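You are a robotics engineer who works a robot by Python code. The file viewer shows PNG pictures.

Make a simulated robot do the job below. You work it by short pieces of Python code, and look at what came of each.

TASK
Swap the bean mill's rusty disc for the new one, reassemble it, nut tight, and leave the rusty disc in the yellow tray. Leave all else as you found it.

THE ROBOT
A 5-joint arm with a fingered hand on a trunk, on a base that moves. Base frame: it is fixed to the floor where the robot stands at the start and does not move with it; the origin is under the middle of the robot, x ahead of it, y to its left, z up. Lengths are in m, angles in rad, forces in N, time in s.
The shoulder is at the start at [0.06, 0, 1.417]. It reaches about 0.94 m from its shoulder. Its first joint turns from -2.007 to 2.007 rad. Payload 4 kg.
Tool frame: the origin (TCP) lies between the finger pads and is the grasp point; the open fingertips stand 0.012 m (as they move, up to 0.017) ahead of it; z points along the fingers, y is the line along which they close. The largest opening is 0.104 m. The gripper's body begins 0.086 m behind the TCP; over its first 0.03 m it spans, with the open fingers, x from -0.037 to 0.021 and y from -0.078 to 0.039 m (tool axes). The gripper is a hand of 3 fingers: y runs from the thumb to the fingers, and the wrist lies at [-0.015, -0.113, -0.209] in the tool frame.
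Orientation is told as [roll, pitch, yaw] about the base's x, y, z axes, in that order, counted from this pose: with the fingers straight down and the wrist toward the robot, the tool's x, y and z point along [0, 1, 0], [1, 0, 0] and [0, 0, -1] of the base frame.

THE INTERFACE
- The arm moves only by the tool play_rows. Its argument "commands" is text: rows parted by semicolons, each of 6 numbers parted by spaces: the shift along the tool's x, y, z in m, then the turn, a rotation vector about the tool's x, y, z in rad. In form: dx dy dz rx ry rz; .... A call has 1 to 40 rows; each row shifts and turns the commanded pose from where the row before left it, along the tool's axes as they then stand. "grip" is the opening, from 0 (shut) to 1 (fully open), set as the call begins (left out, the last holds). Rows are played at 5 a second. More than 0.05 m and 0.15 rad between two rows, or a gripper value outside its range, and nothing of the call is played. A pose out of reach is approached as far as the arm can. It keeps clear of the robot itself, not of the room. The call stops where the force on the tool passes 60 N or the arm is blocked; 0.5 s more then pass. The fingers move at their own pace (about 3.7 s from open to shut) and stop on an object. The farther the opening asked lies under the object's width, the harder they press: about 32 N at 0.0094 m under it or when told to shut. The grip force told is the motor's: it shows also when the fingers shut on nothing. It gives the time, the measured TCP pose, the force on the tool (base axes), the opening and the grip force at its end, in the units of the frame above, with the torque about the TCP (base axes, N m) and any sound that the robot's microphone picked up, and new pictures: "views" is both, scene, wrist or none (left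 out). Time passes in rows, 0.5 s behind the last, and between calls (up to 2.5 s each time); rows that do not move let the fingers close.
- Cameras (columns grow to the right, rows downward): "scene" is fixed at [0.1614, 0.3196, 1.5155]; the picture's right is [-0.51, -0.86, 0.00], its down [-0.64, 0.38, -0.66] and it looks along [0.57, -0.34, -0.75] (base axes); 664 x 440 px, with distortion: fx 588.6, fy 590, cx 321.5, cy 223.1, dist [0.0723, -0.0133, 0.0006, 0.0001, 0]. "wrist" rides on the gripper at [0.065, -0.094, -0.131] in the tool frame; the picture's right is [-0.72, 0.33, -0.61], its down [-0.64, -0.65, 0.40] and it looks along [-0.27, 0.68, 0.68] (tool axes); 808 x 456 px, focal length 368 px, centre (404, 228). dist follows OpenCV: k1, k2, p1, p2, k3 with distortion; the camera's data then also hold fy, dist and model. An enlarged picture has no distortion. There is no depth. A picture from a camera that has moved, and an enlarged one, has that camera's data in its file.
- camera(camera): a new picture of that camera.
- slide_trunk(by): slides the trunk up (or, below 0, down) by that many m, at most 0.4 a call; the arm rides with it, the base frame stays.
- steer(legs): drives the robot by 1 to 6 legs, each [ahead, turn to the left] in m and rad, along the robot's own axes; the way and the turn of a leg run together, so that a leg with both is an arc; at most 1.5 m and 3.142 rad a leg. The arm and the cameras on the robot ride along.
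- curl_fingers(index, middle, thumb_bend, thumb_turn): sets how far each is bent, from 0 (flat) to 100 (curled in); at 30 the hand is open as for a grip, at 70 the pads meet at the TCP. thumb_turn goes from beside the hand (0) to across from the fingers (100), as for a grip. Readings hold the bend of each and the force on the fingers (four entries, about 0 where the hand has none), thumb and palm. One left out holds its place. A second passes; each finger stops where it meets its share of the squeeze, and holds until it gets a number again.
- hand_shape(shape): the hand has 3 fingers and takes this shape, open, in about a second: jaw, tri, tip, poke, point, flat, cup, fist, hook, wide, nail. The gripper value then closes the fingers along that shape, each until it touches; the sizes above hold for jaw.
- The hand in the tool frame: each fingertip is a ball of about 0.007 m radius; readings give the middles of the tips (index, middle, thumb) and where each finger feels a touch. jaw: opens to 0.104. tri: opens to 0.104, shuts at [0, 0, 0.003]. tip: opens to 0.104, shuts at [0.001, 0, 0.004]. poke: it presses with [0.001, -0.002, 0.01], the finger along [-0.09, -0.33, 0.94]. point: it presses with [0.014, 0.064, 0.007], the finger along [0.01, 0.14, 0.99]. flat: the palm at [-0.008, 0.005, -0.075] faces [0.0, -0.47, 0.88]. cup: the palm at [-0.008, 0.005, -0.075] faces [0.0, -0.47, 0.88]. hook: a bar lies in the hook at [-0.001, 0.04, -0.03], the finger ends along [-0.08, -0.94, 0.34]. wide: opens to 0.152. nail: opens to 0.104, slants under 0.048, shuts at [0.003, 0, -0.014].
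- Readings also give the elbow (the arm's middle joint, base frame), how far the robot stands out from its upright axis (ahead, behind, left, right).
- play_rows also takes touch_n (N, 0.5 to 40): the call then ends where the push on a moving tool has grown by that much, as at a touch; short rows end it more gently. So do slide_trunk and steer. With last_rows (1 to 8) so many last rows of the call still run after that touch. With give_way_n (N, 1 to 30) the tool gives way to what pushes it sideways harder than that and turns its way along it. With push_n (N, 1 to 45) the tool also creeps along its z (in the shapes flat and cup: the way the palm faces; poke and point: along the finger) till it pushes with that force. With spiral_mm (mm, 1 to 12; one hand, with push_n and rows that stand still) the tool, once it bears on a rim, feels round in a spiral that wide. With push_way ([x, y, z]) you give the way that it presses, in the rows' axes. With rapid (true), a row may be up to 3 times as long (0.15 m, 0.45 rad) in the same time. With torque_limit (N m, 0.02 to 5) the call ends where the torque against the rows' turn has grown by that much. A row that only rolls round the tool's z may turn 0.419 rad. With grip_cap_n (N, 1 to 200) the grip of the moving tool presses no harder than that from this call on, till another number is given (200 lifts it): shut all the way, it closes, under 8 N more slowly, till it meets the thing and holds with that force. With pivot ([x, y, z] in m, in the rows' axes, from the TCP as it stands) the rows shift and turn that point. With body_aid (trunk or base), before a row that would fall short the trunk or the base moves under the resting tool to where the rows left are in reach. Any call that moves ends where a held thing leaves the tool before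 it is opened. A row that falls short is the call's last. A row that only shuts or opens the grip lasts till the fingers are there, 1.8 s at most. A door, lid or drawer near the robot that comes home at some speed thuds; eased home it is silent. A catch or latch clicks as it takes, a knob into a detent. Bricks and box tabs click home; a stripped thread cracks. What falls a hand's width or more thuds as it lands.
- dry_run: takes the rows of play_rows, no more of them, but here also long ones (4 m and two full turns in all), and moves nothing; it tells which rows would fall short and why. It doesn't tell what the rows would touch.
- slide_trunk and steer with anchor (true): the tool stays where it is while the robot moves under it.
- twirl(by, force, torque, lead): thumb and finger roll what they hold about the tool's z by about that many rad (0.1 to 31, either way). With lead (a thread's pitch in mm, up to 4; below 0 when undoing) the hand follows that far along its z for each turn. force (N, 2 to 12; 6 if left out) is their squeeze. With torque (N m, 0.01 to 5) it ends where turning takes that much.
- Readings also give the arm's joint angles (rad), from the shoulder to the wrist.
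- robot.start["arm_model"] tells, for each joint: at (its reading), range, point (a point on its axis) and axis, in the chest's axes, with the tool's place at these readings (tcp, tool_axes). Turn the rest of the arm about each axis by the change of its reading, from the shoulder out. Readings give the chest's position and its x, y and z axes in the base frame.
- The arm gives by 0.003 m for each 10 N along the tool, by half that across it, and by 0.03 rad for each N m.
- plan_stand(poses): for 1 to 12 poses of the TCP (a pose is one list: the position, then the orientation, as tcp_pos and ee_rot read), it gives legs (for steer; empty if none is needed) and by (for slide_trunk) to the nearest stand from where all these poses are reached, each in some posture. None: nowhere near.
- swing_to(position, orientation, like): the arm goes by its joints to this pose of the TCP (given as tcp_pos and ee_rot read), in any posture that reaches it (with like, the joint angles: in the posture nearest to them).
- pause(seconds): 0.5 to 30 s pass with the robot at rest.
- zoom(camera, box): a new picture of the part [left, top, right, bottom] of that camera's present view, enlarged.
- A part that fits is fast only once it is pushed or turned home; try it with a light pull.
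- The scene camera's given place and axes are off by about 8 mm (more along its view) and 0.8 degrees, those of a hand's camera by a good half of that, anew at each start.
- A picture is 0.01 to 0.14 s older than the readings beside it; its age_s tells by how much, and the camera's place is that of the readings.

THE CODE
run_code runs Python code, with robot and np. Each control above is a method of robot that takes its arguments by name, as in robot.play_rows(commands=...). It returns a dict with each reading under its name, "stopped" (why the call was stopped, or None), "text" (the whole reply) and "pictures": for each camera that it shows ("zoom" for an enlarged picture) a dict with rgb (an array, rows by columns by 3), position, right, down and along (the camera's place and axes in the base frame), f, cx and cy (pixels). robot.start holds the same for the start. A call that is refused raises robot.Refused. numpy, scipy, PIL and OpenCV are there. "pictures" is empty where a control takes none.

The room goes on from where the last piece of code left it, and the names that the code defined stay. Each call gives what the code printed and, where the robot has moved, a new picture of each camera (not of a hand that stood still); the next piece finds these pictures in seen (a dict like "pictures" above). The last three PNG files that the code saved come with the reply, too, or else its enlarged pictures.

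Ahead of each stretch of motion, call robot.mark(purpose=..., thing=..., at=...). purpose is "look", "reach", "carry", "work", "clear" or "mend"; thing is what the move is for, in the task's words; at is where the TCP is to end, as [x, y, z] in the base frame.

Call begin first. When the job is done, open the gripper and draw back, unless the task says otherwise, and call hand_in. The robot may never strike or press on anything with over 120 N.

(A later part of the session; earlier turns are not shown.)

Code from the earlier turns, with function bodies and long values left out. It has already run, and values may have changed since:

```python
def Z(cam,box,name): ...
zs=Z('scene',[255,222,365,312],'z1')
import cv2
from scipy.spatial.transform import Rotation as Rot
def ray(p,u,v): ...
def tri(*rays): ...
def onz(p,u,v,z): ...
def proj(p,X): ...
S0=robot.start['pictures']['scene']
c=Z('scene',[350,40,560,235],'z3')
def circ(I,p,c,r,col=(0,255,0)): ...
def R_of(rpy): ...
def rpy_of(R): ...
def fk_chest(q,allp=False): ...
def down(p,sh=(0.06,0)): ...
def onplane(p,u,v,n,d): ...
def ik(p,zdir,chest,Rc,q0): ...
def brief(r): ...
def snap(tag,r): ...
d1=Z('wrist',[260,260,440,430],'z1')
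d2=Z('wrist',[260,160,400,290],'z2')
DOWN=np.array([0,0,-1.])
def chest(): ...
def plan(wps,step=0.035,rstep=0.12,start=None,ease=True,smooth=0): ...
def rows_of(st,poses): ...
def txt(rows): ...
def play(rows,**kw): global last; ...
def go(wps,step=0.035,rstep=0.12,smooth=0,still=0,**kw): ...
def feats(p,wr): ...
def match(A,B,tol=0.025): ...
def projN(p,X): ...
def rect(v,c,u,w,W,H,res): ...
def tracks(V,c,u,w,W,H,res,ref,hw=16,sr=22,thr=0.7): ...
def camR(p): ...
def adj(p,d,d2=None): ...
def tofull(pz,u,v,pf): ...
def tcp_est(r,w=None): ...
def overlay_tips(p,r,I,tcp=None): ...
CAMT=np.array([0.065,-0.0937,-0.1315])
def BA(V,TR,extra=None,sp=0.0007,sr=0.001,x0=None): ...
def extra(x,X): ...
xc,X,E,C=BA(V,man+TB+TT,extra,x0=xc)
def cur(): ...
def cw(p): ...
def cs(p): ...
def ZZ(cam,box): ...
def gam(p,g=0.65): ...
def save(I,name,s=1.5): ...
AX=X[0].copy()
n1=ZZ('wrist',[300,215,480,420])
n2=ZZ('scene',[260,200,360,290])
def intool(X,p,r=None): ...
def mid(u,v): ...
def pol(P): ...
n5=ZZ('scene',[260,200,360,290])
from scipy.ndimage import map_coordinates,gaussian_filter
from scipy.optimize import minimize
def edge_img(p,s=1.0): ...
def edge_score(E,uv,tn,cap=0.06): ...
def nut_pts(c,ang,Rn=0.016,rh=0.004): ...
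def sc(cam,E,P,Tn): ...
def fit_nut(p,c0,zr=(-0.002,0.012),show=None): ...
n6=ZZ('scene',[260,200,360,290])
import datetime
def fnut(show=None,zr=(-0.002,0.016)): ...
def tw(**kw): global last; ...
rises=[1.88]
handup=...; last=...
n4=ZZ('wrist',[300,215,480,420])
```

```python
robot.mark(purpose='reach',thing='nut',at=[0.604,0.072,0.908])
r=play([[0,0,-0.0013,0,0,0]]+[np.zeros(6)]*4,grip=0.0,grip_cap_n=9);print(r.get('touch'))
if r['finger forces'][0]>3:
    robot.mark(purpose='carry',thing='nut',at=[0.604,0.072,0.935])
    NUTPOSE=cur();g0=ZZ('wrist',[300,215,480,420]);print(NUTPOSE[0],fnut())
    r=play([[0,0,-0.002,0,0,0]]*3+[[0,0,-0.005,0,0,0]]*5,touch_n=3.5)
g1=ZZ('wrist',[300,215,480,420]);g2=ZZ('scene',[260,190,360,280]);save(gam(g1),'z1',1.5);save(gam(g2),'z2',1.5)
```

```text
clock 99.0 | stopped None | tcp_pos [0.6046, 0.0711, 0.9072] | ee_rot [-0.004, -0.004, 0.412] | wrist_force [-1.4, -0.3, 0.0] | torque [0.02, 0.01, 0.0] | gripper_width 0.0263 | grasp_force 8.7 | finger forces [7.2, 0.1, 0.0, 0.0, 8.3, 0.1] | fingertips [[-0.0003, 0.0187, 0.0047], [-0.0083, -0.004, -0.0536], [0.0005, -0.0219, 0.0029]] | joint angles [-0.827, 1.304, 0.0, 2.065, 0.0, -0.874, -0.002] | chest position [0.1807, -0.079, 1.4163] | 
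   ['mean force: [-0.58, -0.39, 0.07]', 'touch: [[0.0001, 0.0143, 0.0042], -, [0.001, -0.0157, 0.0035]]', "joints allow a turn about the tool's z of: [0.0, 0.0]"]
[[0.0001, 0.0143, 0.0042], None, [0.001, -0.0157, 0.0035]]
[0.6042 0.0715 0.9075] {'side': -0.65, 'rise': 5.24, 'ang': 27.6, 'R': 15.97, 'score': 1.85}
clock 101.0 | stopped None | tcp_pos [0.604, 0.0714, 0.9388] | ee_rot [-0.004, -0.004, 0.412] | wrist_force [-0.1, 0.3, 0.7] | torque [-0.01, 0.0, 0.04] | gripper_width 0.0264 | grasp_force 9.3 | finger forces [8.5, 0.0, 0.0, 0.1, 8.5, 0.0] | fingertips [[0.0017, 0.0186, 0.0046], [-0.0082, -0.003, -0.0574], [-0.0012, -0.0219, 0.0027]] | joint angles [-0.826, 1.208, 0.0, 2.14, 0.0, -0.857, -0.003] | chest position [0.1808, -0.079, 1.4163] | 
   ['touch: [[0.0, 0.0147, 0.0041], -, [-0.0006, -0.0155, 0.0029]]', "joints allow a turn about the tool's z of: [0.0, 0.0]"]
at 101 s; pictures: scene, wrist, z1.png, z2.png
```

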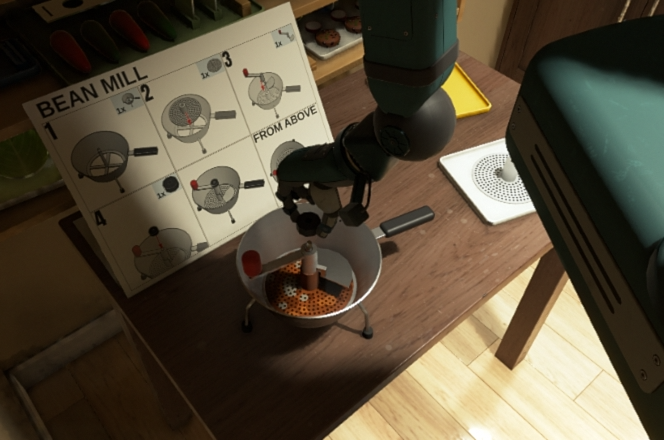

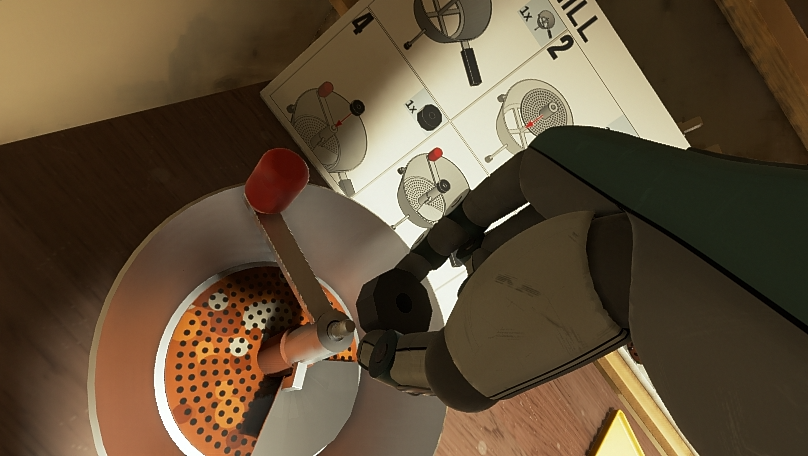

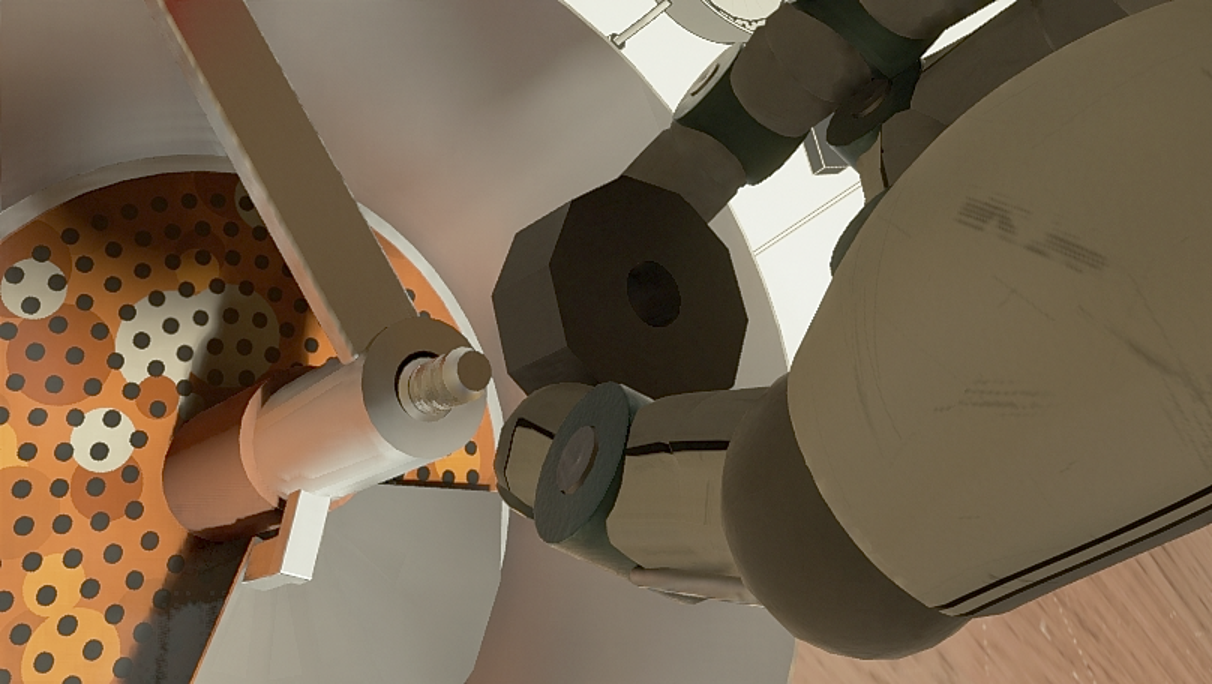

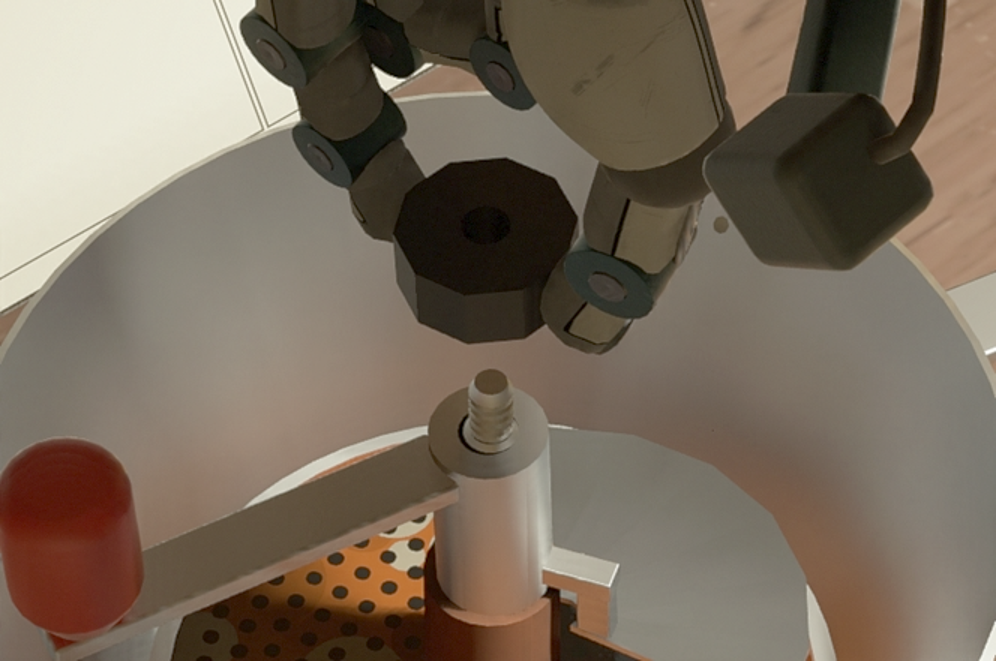

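```python
ST,e=tri(ray(cw(g1),474/1.5,370/1.5),ray(cs(g2),490.5/1.5,382/1.5));print('stud top',ST,e)
P,e=tri(ray(cw(g1),424/1.5,388/1.5),ray(cs(g2),488.5/1.5,433/1.5));print('tube top',P,e)
P,e=tri(ray(cw(g1),653/1.5,294/1.5),ray(cs(g2),485/1.5,226/1.5));print('nut top',P,e,intool(P,g1))
TZ=0.761
def topmap(p,z,x0=0.38,x1=1.13,y0=-0.62,y1=0.38,res=0.001):
    gy,gx=np.meshgrid(np.arange(y1,y0,-res),np.arange(x1,x0,-res));uv,zz=projN(p,np.stack([gx,gy,gx*0+z],-1))
    I=cv2.remap(gam(p),(uv[...,0]-.5).astype(np.float32),(uv[...,1]-.5).astype(np.float32),cv2.INTER_LINEAR)
    for x in np.arange(0.4,1.15,0.1): cv2.line(I,(0,int((x1-x)/res)),(2000,int((x1-x)/res)),(0,200,200));cv2.putText(I,'%.1f'%x,(0,int((x1-x)/res)),0,0.5,(0,255,0))
    for y in np.arange(-0.6,0.39,0.1): cv2.line(I,(int((y1-y)/res),0),(int((y1-y)/res),2000),(0,200,200));cv2.putText(I,'%.1f'%y,(int((y1-y)/res),15),0,0.5,(0,255,0))
    return I
save(topmap(cs(S0),TZ+0.008),'z1',1.2)
from scipy.spatial import ConvexHull
# crank frame: x along the arm, z up the tube, origin at tube top centre
def crank_pts():
    P={}
    a_=np.radians(np.linspace(126,234,7));zz=np.linspace(-0.0505,-0.0725,7)
    P['pad']=np.vstack([np.c_[r_*np.cos(a_),r_*np.sin(a_),zz-0.0015] for r_ in (0.0165,0.06)])
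    P['arm']=np.array([[x,y,z] for x in (0.01,0.087) for y in (-0.007,0.007) for z in (-0.006,-0.001)])
    t=np.linspace(0,2*np.pi,16,endpoint=False)
    P['knob']=np.vstack([np.c_[0.08+0.0125*np.cos(t),0.0125*np.sin(t),0*t+z] for z in (0.003,0.033)])
    P['tube']=np.vstack([np.c_[0.011*np.cos(t),0.011*np.sin(t),0*t+z] for z in (-0.04,0)])
    return P
CP=crank_pts();allp=np.vstack(list(CP.values()));H=ConvexHull(allp)
for com in ([0.005,0,-0.025],[0.015,0,-0.018],[0.035,0,-0.008]):
    com=np.array(com);print(com)
    for s,eq in zip(H.simplices,H.equations):
        h=-(eq[:3]@com+eq[3]);f=com+eq[:3]*h;T3=allp[s];w=np.linalg.lstsq(np.r_[T3.T,[[1,1,1]]],np.r_[f,1],rcond=None)[0]
        if w.min()>-0.05 and eq[2]<-0.1: print('  down',eq[:3],'tilt',round(np.degrees(np.arccos(-eq[2]))),'h',round(h,4),w,T3.round(3).tolist())
```

```text
stud top [0.6024 0.0713 0.9026] [np.float64(0.0003149233149977273), np.float64(0.0003149233149978006)]
tube top [0.6027 0.0717 0.8878] [np.float64(0.0002418181389821641), np.float64(0.0002418181389821835)]
nut top [0.6029 0.0716 0.9448] [np.float64(0.000397443515109668), np.float64(0.0003974435151094964)] [ 0.0005 -0.0018 -0.0054]
[ 0.005  0.    -0.025]
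  down [ 0.4451  0.4575 -0.7698] tilt 40 h 0.0251 [0.3436 0.2881 0.3684] [[0.087, 0.007, -0.006], [-0.035, 0.049, -0.052], [-0.01, -0.013, -0.074]]
  down [ 0.5454 -0.3963 -0.7386] tilt 42 h 0.0335 [0.3571 0.581  0.0619] [[0.087, -0.007, -0.006], [-0.01, -0.013, -0.074], [-0.035, -0.049, -0.074]]
[ 0.015  0.    -0.018]
  down [ 0.4451  0.4575 -0.7698] tilt 40 h 0.026 [0.4444 0.2619 0.2938] [[0.087, 0.007, -0.006], [-0.035, 0.049, -0.052], [-0.01, -0.013, -0.074]]
  down [ 0.5454 -0.3963 -0.7386] tilt 42 h 0.0332 [0.4631 0.459  0.0778] [[0.087, -0.007, -0.006], [-0.01, -0.013, -0.074], [-0.035, -0.049, -0.074]]
  down [ 0.4122  0.85   -0.3281] tilt 71 h 0.0317 [-0.0227  0.5403  0.4824] [[0.085, 0.012, 0.003], [0.087, 0.007, -0.006], [-0.035, 0.049, -0.052]]
[ 0.035  0.    -0.008]
  down [ 0.4451  0.4575 -0.7698] tilt 40 h 0.0248 [0.6274 0.1928 0.1798] [[0.087, 0.007, -0.006], [-0.035, 0.049, -0.052], [-0.01, -0.013, -0.074]]
  down [ 0.5454 -0.3963 -0.7386] tilt 42 h 0.0297 [0.6485 0.2799 0.0716] [[0.087, -0.007, -0.006], [-0.01, -0.013, -0.074], [-0.035, -0.049, -0.074]]
  down [ 0.5752  0.     -0.818 ] tilt 35 h 0.0283 [-0.0371  0.6676  0.3696] [[0.087, -0.007, -0.006], [0.087, 0.007, -0.006], [-0.01, -0.013, -0.074]]
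  down [ 0.4122  0.85   -0.3281] tilt 71 h 0.0267 [0.4729 0.2005 0.3266] [[0.085, 0.012, 0.003], [0.087, 0.007, -0.006], [-0.035, 0.049, -0.052]]
at 101 s; pictures: z1.png
```

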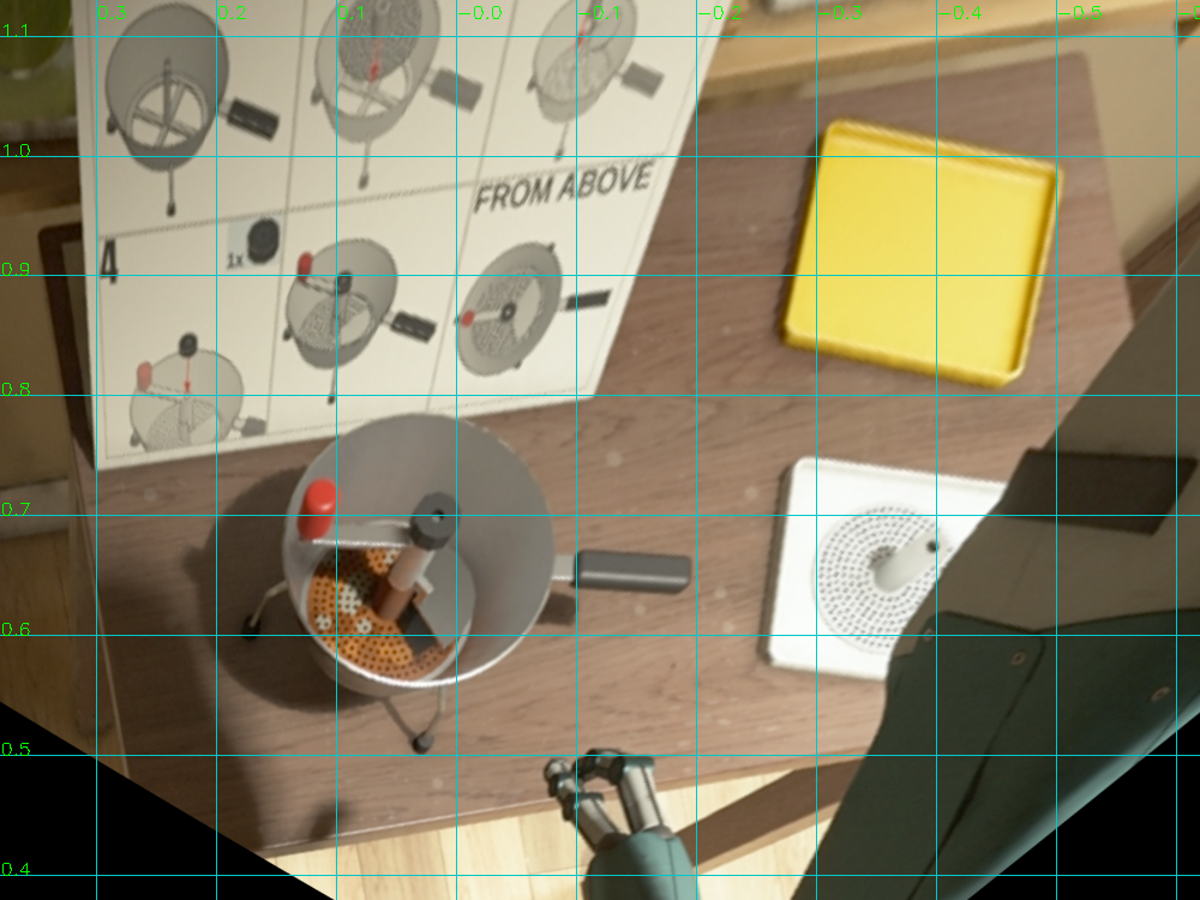

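```python
SC=cs(S0)
print('handle end',tri(ray(SC,430.5,212.5),ray(C[2],158,258),ray(C[1],274,172)))
print('handle start',tri(ray(SC,384,229),ray(C[0],397,268),ray(C[1],198,129)))
for nme,uc,ud,dd in (('w1',(301,268),(243,34),d1),('w4',(413,409),(217,368),d1),('y1',(135,79),(273,39),d2),('y2',(324,42),(566,238),d2),('y3',(414,149),(594,418),d2),('y4',(210,194),(226,195),d2)):
    print(nme,tri(ray(cs(c),*uc),ray(adj(dd,xc[:6],xc[24:30]),*ud)))
# camera housing in tool frame
o,d=ray(cs(n2),1063/2,367/2);pc=cw(n1)['position'];al=cw(n1)['along'];Pq,e=tri((o,d),(pc,al));print('housing',R_of([0.001,0,0.406]).T@(Pq-n1['position'])+CAMT,e,290/2/n2['f']*np.linalg.norm(Pq-o))
I=gam(S0).copy();circ(I,SC,[AX[0],AX[1],0.868],0.100);save(I[180:350,220:450],'z1',4)
hz=ZZ('scene',[265,90,455,250]);save(gam(hz,0.5),'z2',1.5)
```

```text
handle end (array([ 0.5884, -0.1239,  0.865 ]), [np.float64(0.0005821668535148498), np.float64(0.0005138229719964779), np.float64(0.0008720605613290088)])
handle start (array([ 0.5971, -0.0476,  0.862 ]), [np.float64(0.0018068389114830462), np.float64(9.999881095925411e-05), np.float64(0.0018111113667196835)])
w1 (array([ 0.7429, -0.2822,  0.7726]), [np.float64(0.0008627906311287535), np.float64(0.0008627906311287985)])
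w4 (array([ 0.5883, -0.2672,  0.763 ]), [np.float64(0.0007731596331852528), np.float64(0.000773159633185248)])
y1 (array([ 1.0227, -0.3087,  0.7721]), [np.float64(0.0007943485524527383), np.float64(0.0007943485524528486)])
y2 (array([ 0.9838, -0.5007,  0.7722]), [np.float64(0.0008236493567987324), np.float64(0.0008236493567988901)])
y3 (array([ 0.8126, -0.461 ,  0.7753]), [np.float64(0.00021532772393646215), np.float64(0.00021532772393657266)])
y4 (array([ 0.853 , -0.272 ,  0.7737]), [np.float64(0.0005702603765433622), np.float64(0.0005702603765433541)])
housing [ 0.0698 -0.1069 -0.1457] [np.float64(0.0025002060334091596), np.float64(0.002500206033409249)] 0.029366122123867362
at 101 s; pictures: z1.png, z2.png
```

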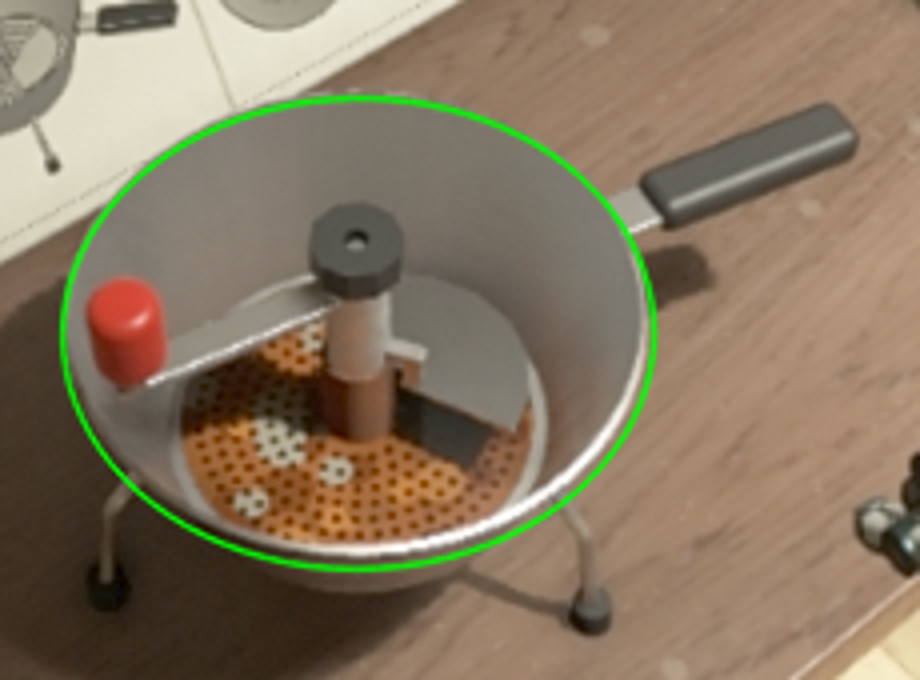

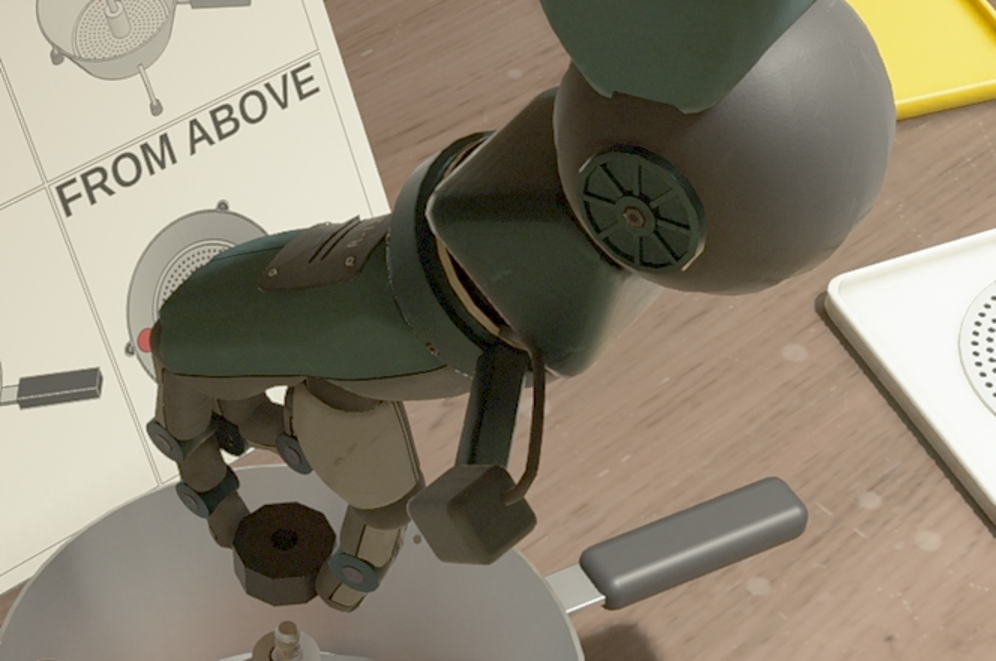

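```python
aR=np.array([0,0.602,0.799]);WR=np.array([-0.015,-0.113,-0.209])
HS=[(WR,0.042),(WR+0.035*aR,0.044),(WR+0.07*aR,0.039),(np.array([-0.008,-0.04,-0.125]),0.032),(np.array([-0.005,-0.005,-0.1]),0.03),(np.array([-0.003,0.025,-0.075]),0.026),
    (np.array([0.003,-0.04,-0.085]),0.023),(np.array([0,-0.04,-0.05]),0.017),(np.array([0,-0.037,-0.02]),0.011),(np.array([0.07,-0.107,-0.146]),0.019),(np.array([0.045,-0.095,-0.152]),0.018),
    (np.array([0.008,0.045,-0.035]),0.011),(np.array([-0.012,0.045,-0.035]),0.011),(np.array([0.006,0.03,0.004]),0.007),(np.array([-0.011,0.03,0.004]),0.007),(np.array([0,-0.033,0.003]),0.008)]
HSP=np.array([h[0] for h in HS]);HSR=np.array([h[1] for h in HS])
def dseg(P,a_,b_):
    a_=np.array(a_);b_=np.array(b_);t=np.clip((P-a_)@(b_-a_)/((b_-a_)@(b_-a_)),0,1);return np.linalg.norm(P-a_-t[:,None]*(b_-a_),axis=1)
def dbox(P,c_,yaw,h):
    q=abs((P-c_)@Rot.from_euler('z',yaw).as_matrix())-h;return np.linalg.norm(np.maximum(q,0),axis=1)+np.minimum(q.max(1),0)
YC=np.array([0.918,-0.3856])
def obst(P):
    return dict(handle=dseg(P,[0.598,-0.02,0.862],[0.589,-0.115,0.862])-0.013,
      bowl=np.hypot(np.maximum(np.linalg.norm(P[:,:2]-AX[:2],axis=1)-0.108,0),np.maximum(P[:,2]-0.872,0)),
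      white=dbox(P,[0.650,-0.366,0.767],-0.16,[0.088,0.1,0.007]),hub=dseg(P,[0.65,-0.362,0.77],[0.65,-0.362,0.80])-0.014,
      yellow=dbox(P,[*YC,0.767],-0.215,[0.09,0.1,0.007]),
      board=np.minimum(dseg(P,[0.803,-0.115,0.761],[0.96,-0.09,1.04]),dbox(P,[0.88,0.11,0.765],0.15,[0.11,0.215,0.006])))
def lay(pg,alpha,dn,gz=-0.015):
    Rtc=np.array([[np.sin(alpha),np.cos(alpha),0],[np.cos(alpha),-np.sin(alpha),0],[0,0,-1]]).T
    dt=Rtc@dn;hgt=((allp-[0,0,gz])@dn).max()
    er=aR-(aR@dt)*dt;er/=np.linalg.norm(er);el=np.cross(-dt,er)
    sh=chest()[0]+chest()[1]@[0.06,0,0];d=np.array(pg)-sh[:2]
    az=np.arctan2(d[1],d[0])-np.arcsin((-WR@el)/np.linalg.norm(d))
    R=Rot.from_euler('z',az).as_matrix()@np.array([er,el,-dt]);p=np.r_[pg,TZ+hgt]
    return p,R,(allp-[0,0,gz])@(R@Rtc).T+p
def evalp(pg,alpha,dn):
    p,R,Cp=lay(pg,alpha,dn);o={}
    for dz in np.arange(0,0.13,0.02):
        for k,v in obst(HSP@R.T+p+[0,0,dz]).items(): o['h'+k]=min(o.get('h'+k,1),(v-HSR).min())
        for k,v in obst(Cp+[0,0,dz]).items(): o['c'+k]=min(o.get('c'+k,1),v.min())
    low=Cp[Cp[:,2]<TZ+0.003];o['edge']=(low@np.array([0.987,0.1616,0])-0.440).min()-0.01
    return o
D1=np.array([0.4451,0.4575,-0.7698]);D2=np.array([0.5454,-0.3963,-0.7386])
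for al_ in (63,72,85):
    res=[]
    for x in np.arange(0.5,0.9,0.01):
        for y in np.arange(-0.28,-0.1,0.01):
            o=evalp([x,y],np.radians(al_),D1);k=min(o,key=o.get);res.append((round(o[k],3),round(x,2),round(y,2),k))
    res.sort(reverse=True);print(al_,[tuple(map(str,x)) for x in res[:12]])
    p,R,Cp=lay(res[0][1:3],np.radians(al_),D1);print(' hand above table',((HSP@R.T+p)[:,2]-HSR-TZ).round(3))
```

```text
63 [('0.013', '0.8', '-0.22', 'cboard'), ('0.012', '0.8', '-0.26', 'cwhite'), ('0.012', '0.8', '-0.27', 'cyellow'), ('0.011', '0.8', '-0.23', 'cwhite'), ('0.011', '0.8', '-0.25', 'cwhite'), ('0.011', '0.53', '-0.13', 'hhandle'), ('0.011', '0.52', '-0.11', 'edge'), ('0.01', '0.8', '-0.24', 'cwhite'), ('0.01', '0.8', '-0.28', 'cyellow'), ('0.01', '0.53', '-0.14', 'hhandle'), ('0.009', '0.81', '-0.23', 'cyellow'), ('0.009', '0.54', '-0.18', 'edge')]
 hand above table [0.14  0.121 0.108 0.096 0.084 0.074 0.067 0.048 0.032 0.064 0.087 0.055
 0.067 0.027 0.038 0.018]
72 [('0.015', '0.52', '-0.11', 'edge'), ('0.014', '0.8', '-0.23', 'cwhite'), ('0.014', '0.8', '-0.24', 'cwhite'), ('0.013', '0.81', '-0.22', 'cboard'), ('0.013', '0.8', '-0.25', 'cyellow'), ('0.012', '0.54', '-0.18', 'edge'), ('0.012', '0.53', '-0.13', 'hhandle'), ('0.012', '0.53', '-0.15', 'edge'), ('0.012', '0.52', '-0.12', 'edge'), ('0.011', '0.8', '-0.22', 'cboard'), ('0.011', '0.8', '-0.26', 'cyellow'), ('0.011', '0.53', '-0.11', 'hhandle')]
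 hand above table [0.129 0.111 0.101 0.092 0.083 0.076 0.064 0.045 0.028 0.057 0.08  0.06
 0.071 0.03  0.04  0.015]
85 [('0.017', '0.54', '-0.18', 'cwhite'), ('0.017', '0.52', '-0.11', 'chandle'), ('0.017', '0.52', '-0.12', 'edge'), ('0.015', '0.55', '-0.19', 'chandle'), ('0.015', '0.53', '-0.15', 'hhandle'), ('0.014', '0.8', '-0.23', 'cyellow'), ('0.014', '0.54', '-0.19', 'edge'), ('0.014', '0.53', '-0.14', 'hhandle'), ('0.014', '0.53', '-0.16', 'edge'), ('0.014', '0.52', '-0.13', 'edge'), ('0.013', '0.82', '-0.22', 'cboard'), ('0.013', '0.55', '-0.18', 'hhandle')]
 hand above table [0.114 0.099 0.092 0.086 0.082 0.079 0.059 0.04  0.024 0.05  0.073 0.066
 0.076 0.035 0.043 0.011]
at 101 s; pictures: none, as the robot has not moved
```

```python
for pg in ([0.80,-0.23],[0.79,-0.22],[0.80,-0.24]): print(pg,{k:round(float(v),3) for k,v in evalp(pg,np.radians(72),D1).items()})
NP=np.array([0.70,-0.095])
def clear_of(ps,extra=None):
    o={}
    for p,R in ps:
        for k,v in obst(HSP@R.T+p).items(): o[k]=min(o.get(k,1),round(float((v-HSR).min()),3))
        if extra is not None:
            for k,v in obst(extra@R.T+p).items(): o['c'+k]=min(o.get('c'+k,1),round(float(v.min()),3))
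    return o
wps=[([0.66,-0.03,0.94],DOWN),([*NP,0.90],DOWN),([*NP,0.788],DOWN)]
st,ps=plan(wps,0.03,smooth=2);cl_=clear_of(ps+[(ps[-1][0]-[0,0,0.015],ps[-1][1])]);print(cl_,len(ps))
assert min(cl_.values())>0.015
robot.mark(purpose='carry',thing='nut',at=[0.70,-0.095,0.775])
r=play(rows_of(st,ps));L=snap('nutover',r)
r=go([([*NP,0.771],DOWN)],step=0.002,touch_n=2.0);print(cur()[0])
g3=ZZ('wrist',[300,215,480,420]);uv=projN(SC,np.r_[NP,0.78])[0];g4=ZZ('scene',[uv[0]-50,uv[1]-45,uv[0]+50,uv[1]+45]);save(gam(g3),'z1',1.5);save(gam(g4),'z2',1.5)
```

```text
[0.8, -0.23] {'hhandle': 0.019, 'hbowl': 0.085, 'hwhite': 0.037, 'hhub': 0.141, 'hyellow': 0.048, 'hboard': 0.073, 'chandle': 0.182, 'cbowl': 0.165, 'cwhite': 0.014, 'chub': 0.128, 'cyellow': 0.014, 'cboard': 0.022, 'edge': 0.261}
[0.79, -0.22] {'hhandle': 0.005, 'hbowl': 0.076, 'hwhite': 0.042, 'hhub': 0.143, 'hyellow': 0.06, 'hboard': 0.065, 'chandle': 0.169, 'cbowl': 0.15, 'cwhite': 0.011, 'chub': 0.126, 'cyellow': 0.014, 'cboard': 0.012, 'edge': 0.254}
[0.8, -0.24] {'hhandle': 0.024, 'hbowl': 0.093, 'hwhite': 0.028, 'hhub': 0.133, 'hyellow': 0.042, 'hboard': 0.082, 'chandle': 0.185, 'cbowl': 0.173, 'cwhite': 0.014, 'chub': 0.122, 'cyellow': 0.014, 'cboard': 0.028, 'edge': 0.259}
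{'handle': 0.023, 'bowl': 0.028, 'white': 0.16, 'hub': 0.23, 'yellow': 0.185, 'board': 0.054} 13
clock 104.0 | stopped None | tcp_pos [0.6983, -0.0964, 0.7898] | ee_rot [0.003, 0.001, -0.017] | wrist_force [-0.3, -0.7, 0.0] | torque [0.02, -0.01, 0.01] | gripper_width 0.0264 | grasp_force 9.5 | finger forces [8.5, 0.0, 0.0, 0.1, 8.5, 0.0] | fingertips [[0.0017, 0.0186, 0.0046], [-0.008, -0.0018, -0.0579], [-0.0003, -0.0213, 0.0032]] | joint angles [-0.405, 1.648, 0.0, 1.559, 0.0, -0.707, 0.005] | chest position [0.1809, -0.079, 1.4164] | 
   ['touch: [[0.0001, 0.014, 0.0039], -, [0.0011, -0.0163, 0.0028]]', "joints allow a turn about the tool's z of: [0.0, 0.0]"]
clock 106.3 | stopped stopped in row 9: the force on the tool changed by as much as was asked; the commanded pose now lies on the row's line, as far along as the tool got | tcp_pos [0.7002, -0.0959, 0.7751] | ee_rot [0.003, 0.001, -0.017] | wrist_force [0.3, 0.1, 0.8] | torque [0.01, -0.02, 0.0] | gripper_width 0.0269 | grasp_force 9.1 | finger forces [8.8, 0.0, 0.1, 0.0, 8.7, 0.0] | fingertips [[0.0017, 0.0186, 0.0046], [-0.008, -0.0018, -0.0579], [-0.0003, -0.0213, 0.0032]] | joint angles [-0.405, 1.689, 0.0, 1.503, 0.0, -0.695, 0.005] | chest position [0.1806, -0.079, 1.4163] | 
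   ['touch: [[-0.0001, 0.0137, 0.0045], -, [0.0014, -0.0162, 0.0025]]', "joints allow a turn about the tool's z of: [0.0, 0.0]", "stopped in row 9: the force on the tool changed by as much as was asked; the commanded pose now lies on the row's line, as far along as the tool got"]
[ 0.7005 -0.0955  0.7745]
at 106 s; pictures: scene, wrist, z1.png, z2.png
```

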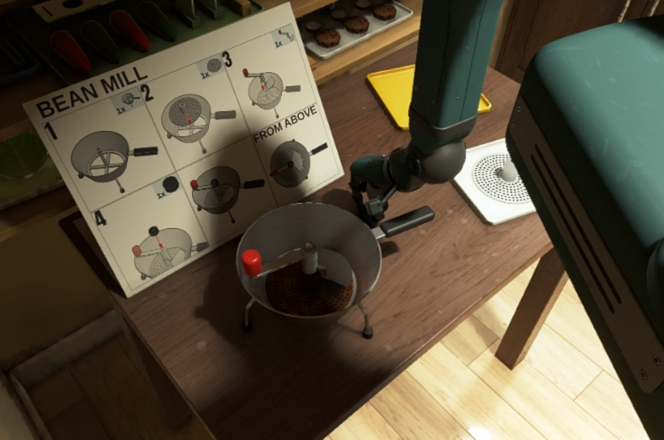

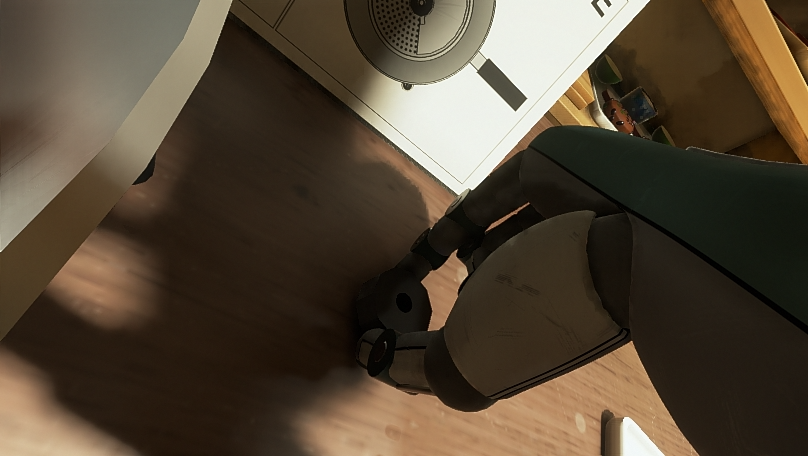

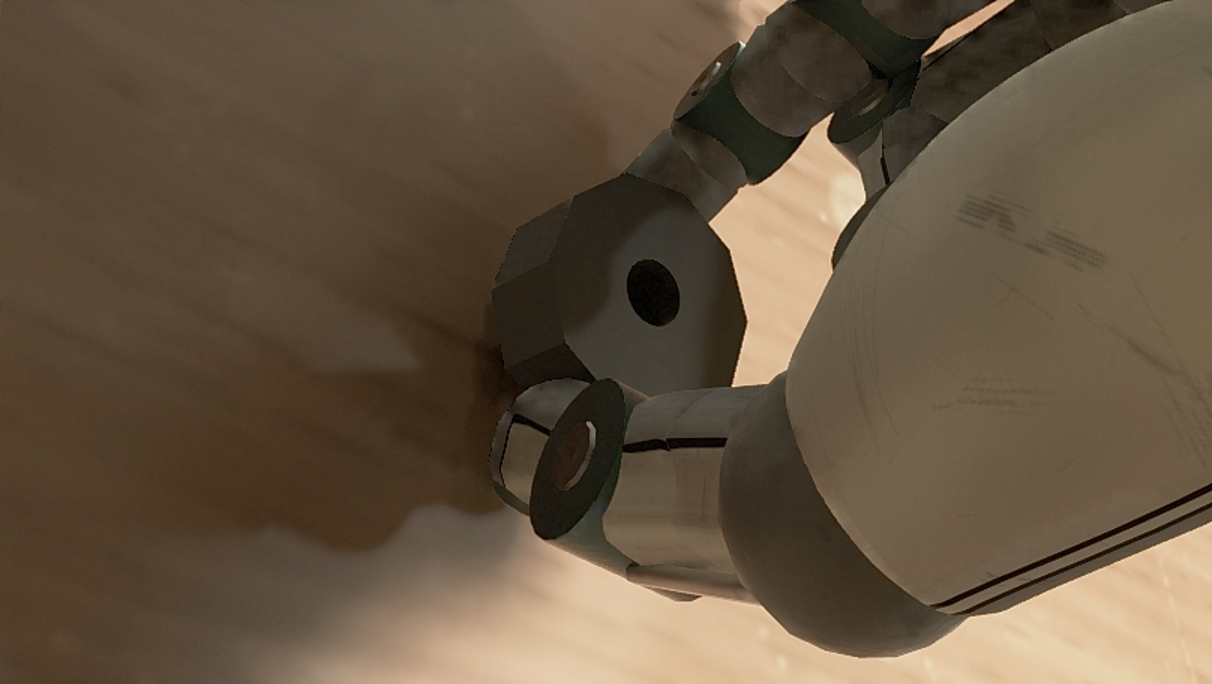

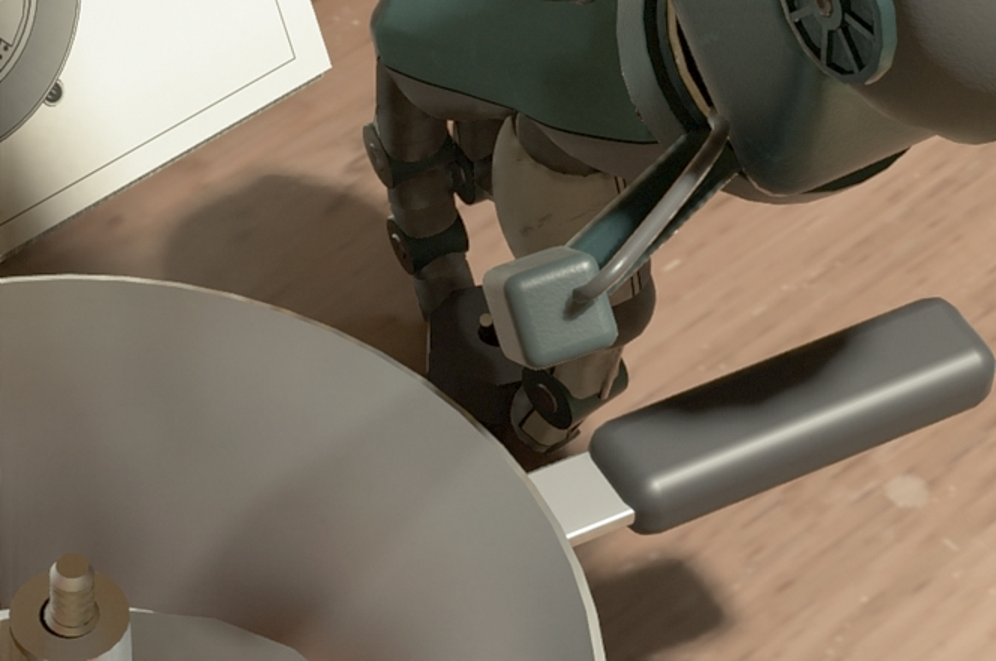

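```python
NUTDOWN=cur()
robot.mark(purpose='clear',thing='nut',at=[0.70,-0.095,0.9])
r=play([np.zeros(6)]*2,grip=0.52)
g5=ZZ('wrist',[300,215,480,420])
AX[:2]=[0.6024,0.0713]
def over(c_,off,z):
    ch,Rc=chest();q,R,e=ik(np.r_[c_[:2],z],DOWN,ch,Rc,last['joint angles'])
    return np.r_[c_[:2],z]-R@np.r_[off,0]
CG=over(AX,[-0.002,-0.002],0.875)
st,ps=plan([([*NP,0.91],DOWN),([0.665,-0.035,0.94],DOWN),([*CG[:2],0.935],DOWN)],0.035,smooth=2);print(clear_of(ps))
robot.mark(purpose='reach',thing='crank',at=list(map(float,CG)))
r=play(rows_of(st,ps))
last=robot.hand_shape(shape='jaw');brief(last)
r=go([([*CG[:2],0.91],DOWN),(CG,DOWN)],step=0.01,grip=0.42,touch_n=4);L=snap('crank',r);print(cur()[0],CG)
k1=ZZ('wrist',[260,190,500,420]);k2=ZZ('scene',[240,195,400,300]);save(gam(g5),'z3',1);save(gam(k1),'z1',1.5);save(gam(k2),'z2',2)
```

```text
clock 107.7 | stopped None | tcp_pos [0.7002, -0.0958, 0.7746] | ee_rot [0.003, 0.001, -0.017] | wrist_force [0.5, 0.1, 0.2] | torque [0.02, -0.01, 0.02] | gripper_width 0.0544 | grasp_force 0.0 | finger forces [0.0, 0.0, 0.0, 0.0, 0.0, 0.1] | fingertips [[-0.0005, 0.0341, 0.0039], [-0.0084, -0.0036, -0.0464], [-0.0005, -0.0351, 0.0033]] | joint angles [-0.405, 1.689, 0.0, 1.503, 0.0, -0.695, 0.005] | chest position [0.1809, -0.079, 1.4163] | 
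   ['mean force: [-0.01, -0.28, 0.57]', "joints allow a turn about the tool's z of: [0.0, 0.0]"]
{'handle': 0.032, 'bowl': 0.038, 'white': 0.161, 'hub': 0.234, 'yellow': 0.186, 'board': 0.059}
clock 110.6 | stopped None | tcp_pos [0.6022, 0.0748, 0.9351] | ee_rot [-0.001, 0.007, 0.418] | wrist_force [0.1, -0.3, -0.3] | torque [0.03, 0.0, 0.02] | gripper_width 0.0544 | grasp_force 0.0 | finger forces [0.1, 0.1, 0.1, 0.1, 0.0, 0.0] | fingertips [[-0.0005, 0.0341, 0.0039], [-0.0084, -0.0036, -0.0464], [-0.0005, -0.0351, 0.0033]] | joint angles [-0.834, 1.216, 0.0, 2.129, 0.0, -0.845, -0.003] | chest position [0.1808, -0.0789, 1.4163] | 
   ["joints allow a turn about the tool's z of: [0.0, 0.0]"]
clock 111.5 | stopped None | tcp_pos [0.6021, 0.0751, 0.9351] | ee_rot [-0.001, 0.007, 0.418] | wrist_force [0.1, 0.3, -1.4] | torque [0.01, 0.03, 0.0] | gripper_width 0.0942 | grasp_force 0.0 | finger forces [0.1, 0.0, 0.1, 0.1, 0.1, 0.0] | fingertips [[0.0052, 0.0553, 0.0029], [-0.0107, 0.052, 0.0042], [-0.0004, -0.0582, 0.0027]] | joint angles [-0.834, 1.218, 0.0, 2.129, 0.0, -0.845, -0.002] | chest position [0.1809, -0.0789, 1.4163] | 
   []
clock 114.8 | stopped None | tcp_pos [0.6051, 0.0734, 0.8742] | ee_rot [-0.001, -0.001, 0.416] | wrist_force [-0.6, -0.9, 1.0] | torque [-0.03, -0.05, -0.04] | gripper_width 0.0425 | grasp_force 0.0 | finger forces [0.0, 0.0, 0.1, 0.1, 0.0, 0.0] | fingertips [[0.0059, 0.0291, 0.0045], [-0.0111, 0.0285, 0.0037], [0.0009, -0.0297, 0.0032]] | joint angles [-0.831, 1.4, 0.0, 1.972, 0.0, -0.874, -0.002] | chest position [0.1809, -0.079, 1.4163] | 
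   ["joints allow a turn about the tool's z of: [0.0, 0.0]"]
[0.6047 0.0738 0.8746] [0.6034 0.0739 0.875 ]
at 115 s; pictures: scene, wrist, z3.png, z1.png, z2.png
```

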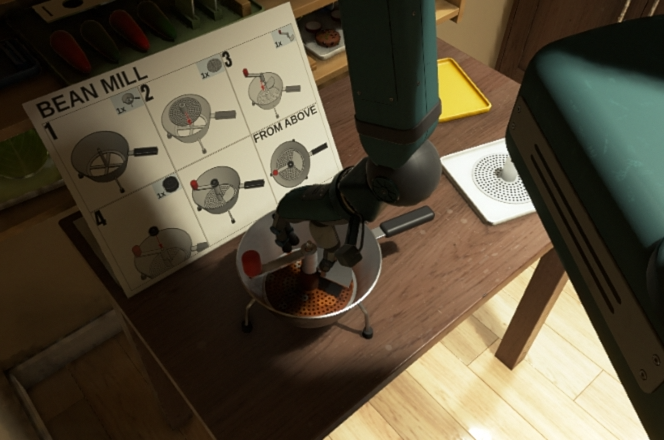

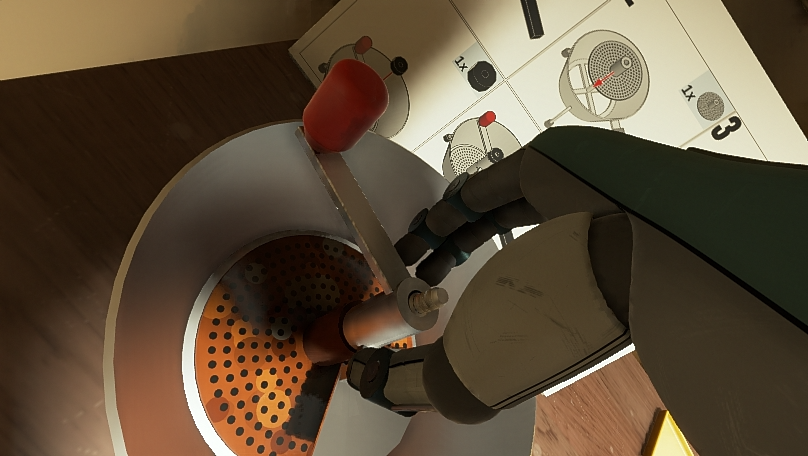

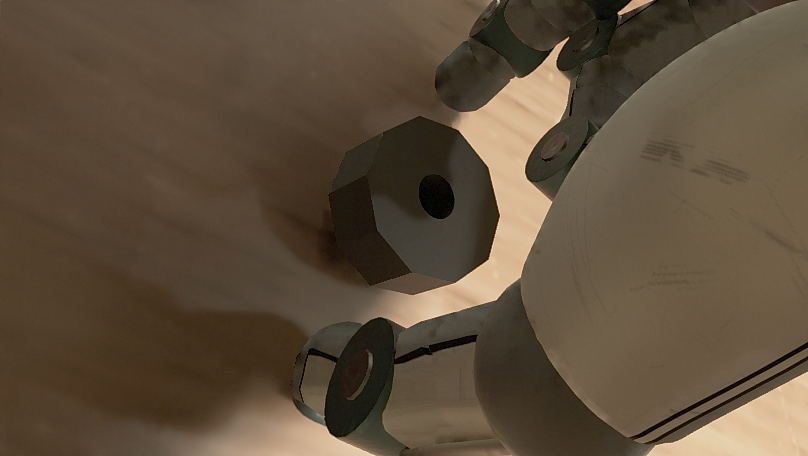

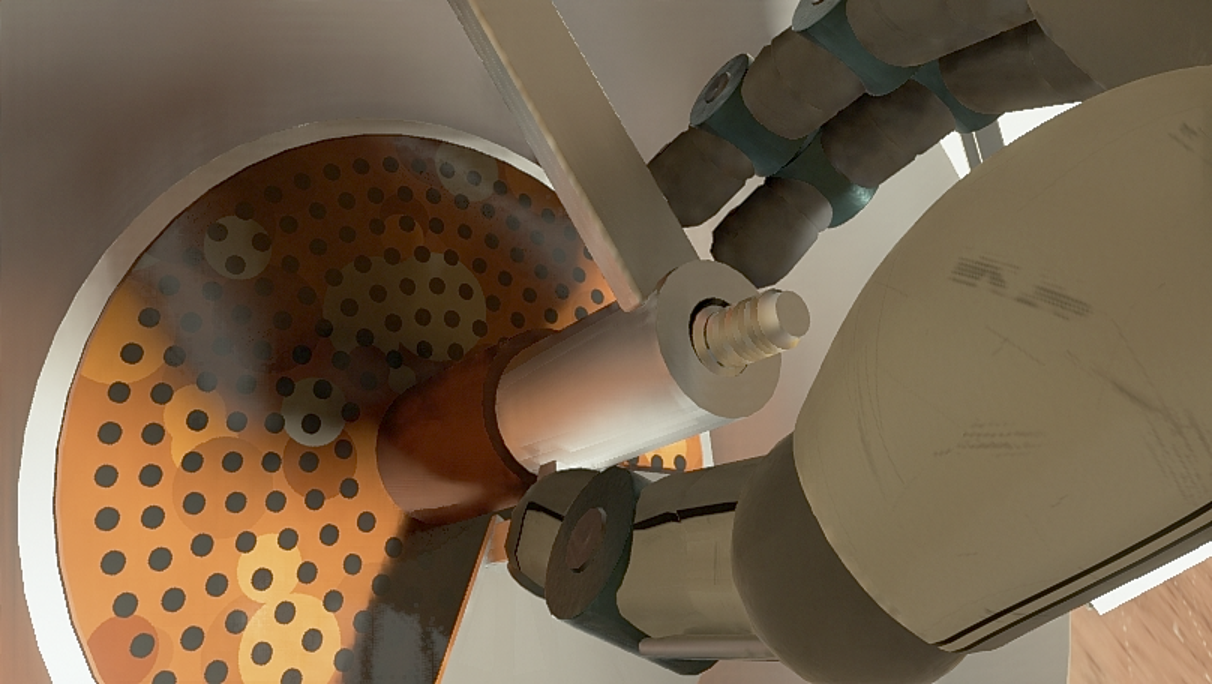

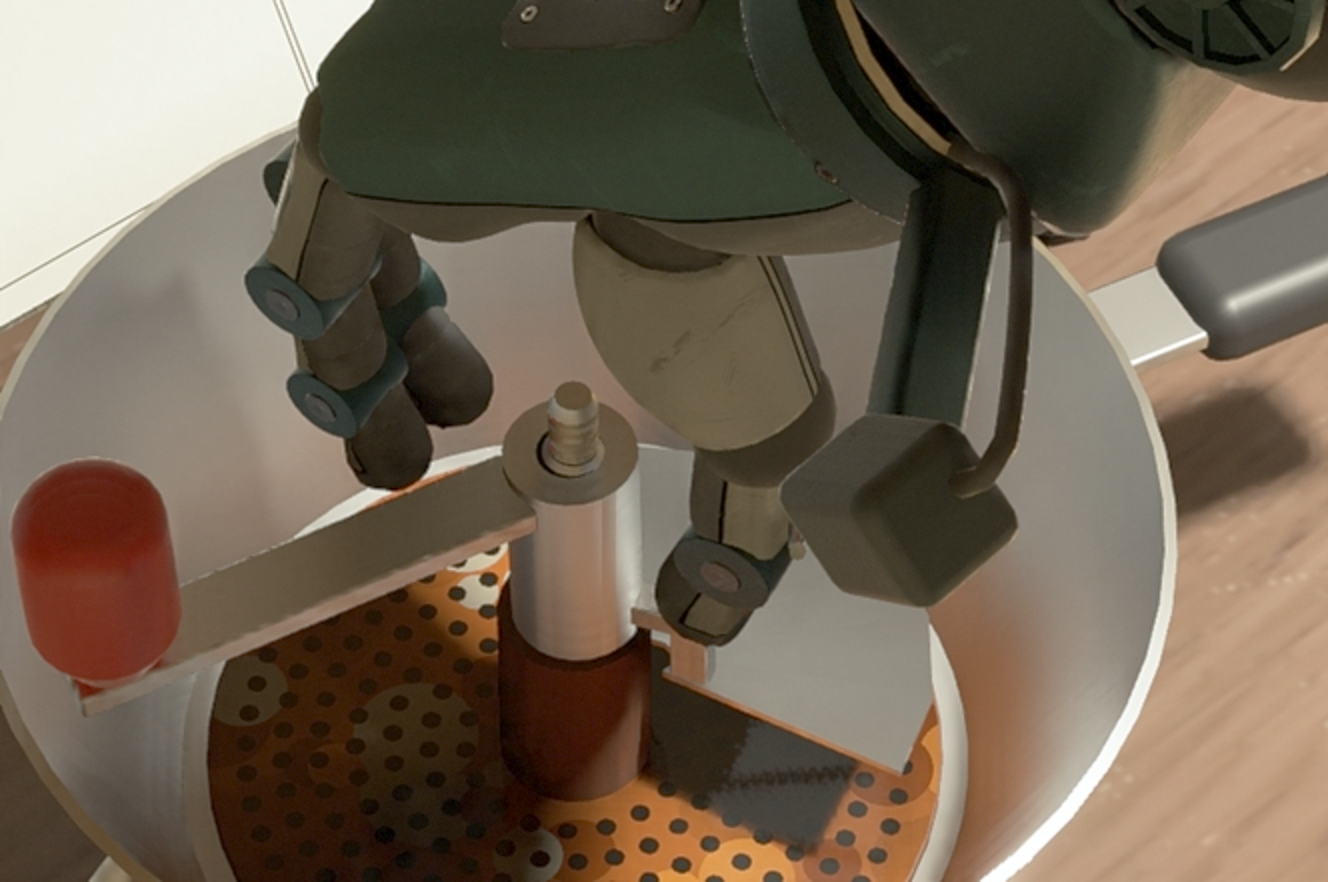

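```python
P,e=tri(ray(cw(k1),793/1.5,314/1.5),ray(cs(k2),572.5/2,395/2));print('stud',P,e,intool(P,k1))
P,e=tri(ray(cw(k1),718/1.5,339/1.5),ray(cs(k2),570/2,450/2));print('tube',P,e,intool(P,k1))
r=play([[0,-0.001,0,0,0,0]]+[np.zeros(6)]*6,grip=0.0,grip_cap_n=18);L=snap('crankgrip',r);CRANKPOSE=cur();print(CRANKPOSE[0])
k3=ZZ('wrist',[260,190,500,420]);k4=ZZ('scene',[240,195,400,300]);k5=ZZ('wrist',[230,40,500,456]);save(gam(k3),'z1',1.5);save(gam(k4),'z2',2)
```

```text
stud [0.6027 0.0707 0.9022] [np.float64(0.00036541982378110916), np.float64(0.0003654198237810722)] [-0.002  -0.0029 -0.0266]
tube [0.6039 0.0708 0.8868] [np.float64(0.00013106782678555867), np.float64(0.000131067826785748)] [-0.0024 -0.0018 -0.0111]
clock 116.7 | stopped None | tcp_pos [0.6034, 0.0726, 0.8743] | ee_rot [-0.002, 0.0, 0.412] | wrist_force [0.5, 1.4, 0.1] | torque [0.02, -0.03, 0.01] | gripper_width 0.0137 | grasp_force 11.9 | finger forces [10.1, 3.8, 0.0, 0.1, 12.6, 0.1] | fingertips [[0.006, 0.0114, 0.0034], [-0.0104, 0.0095, 0.003], [-0.0006, -0.0181, 0.0035]] | joint angles [-0.829, 1.401, 0.0, 1.974, 0.0, -0.88, -0.003] | chest position [0.181, -0.0788, 1.4163] | 
   ['mean force: [0.48, 0.19, -0.06]', 'touch: [[0.004, 0.0069, 0.003], [-0.0079, 0.0051, 0.0033], [0.0005, -0.0129, 0.0031]]', "joints allow a turn about the tool's z of: [0.0, 0.0]"]
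[0.604  0.0729 0.8746]
at 117 s; pictures: scene, wrist, z1.png, z2.png
```

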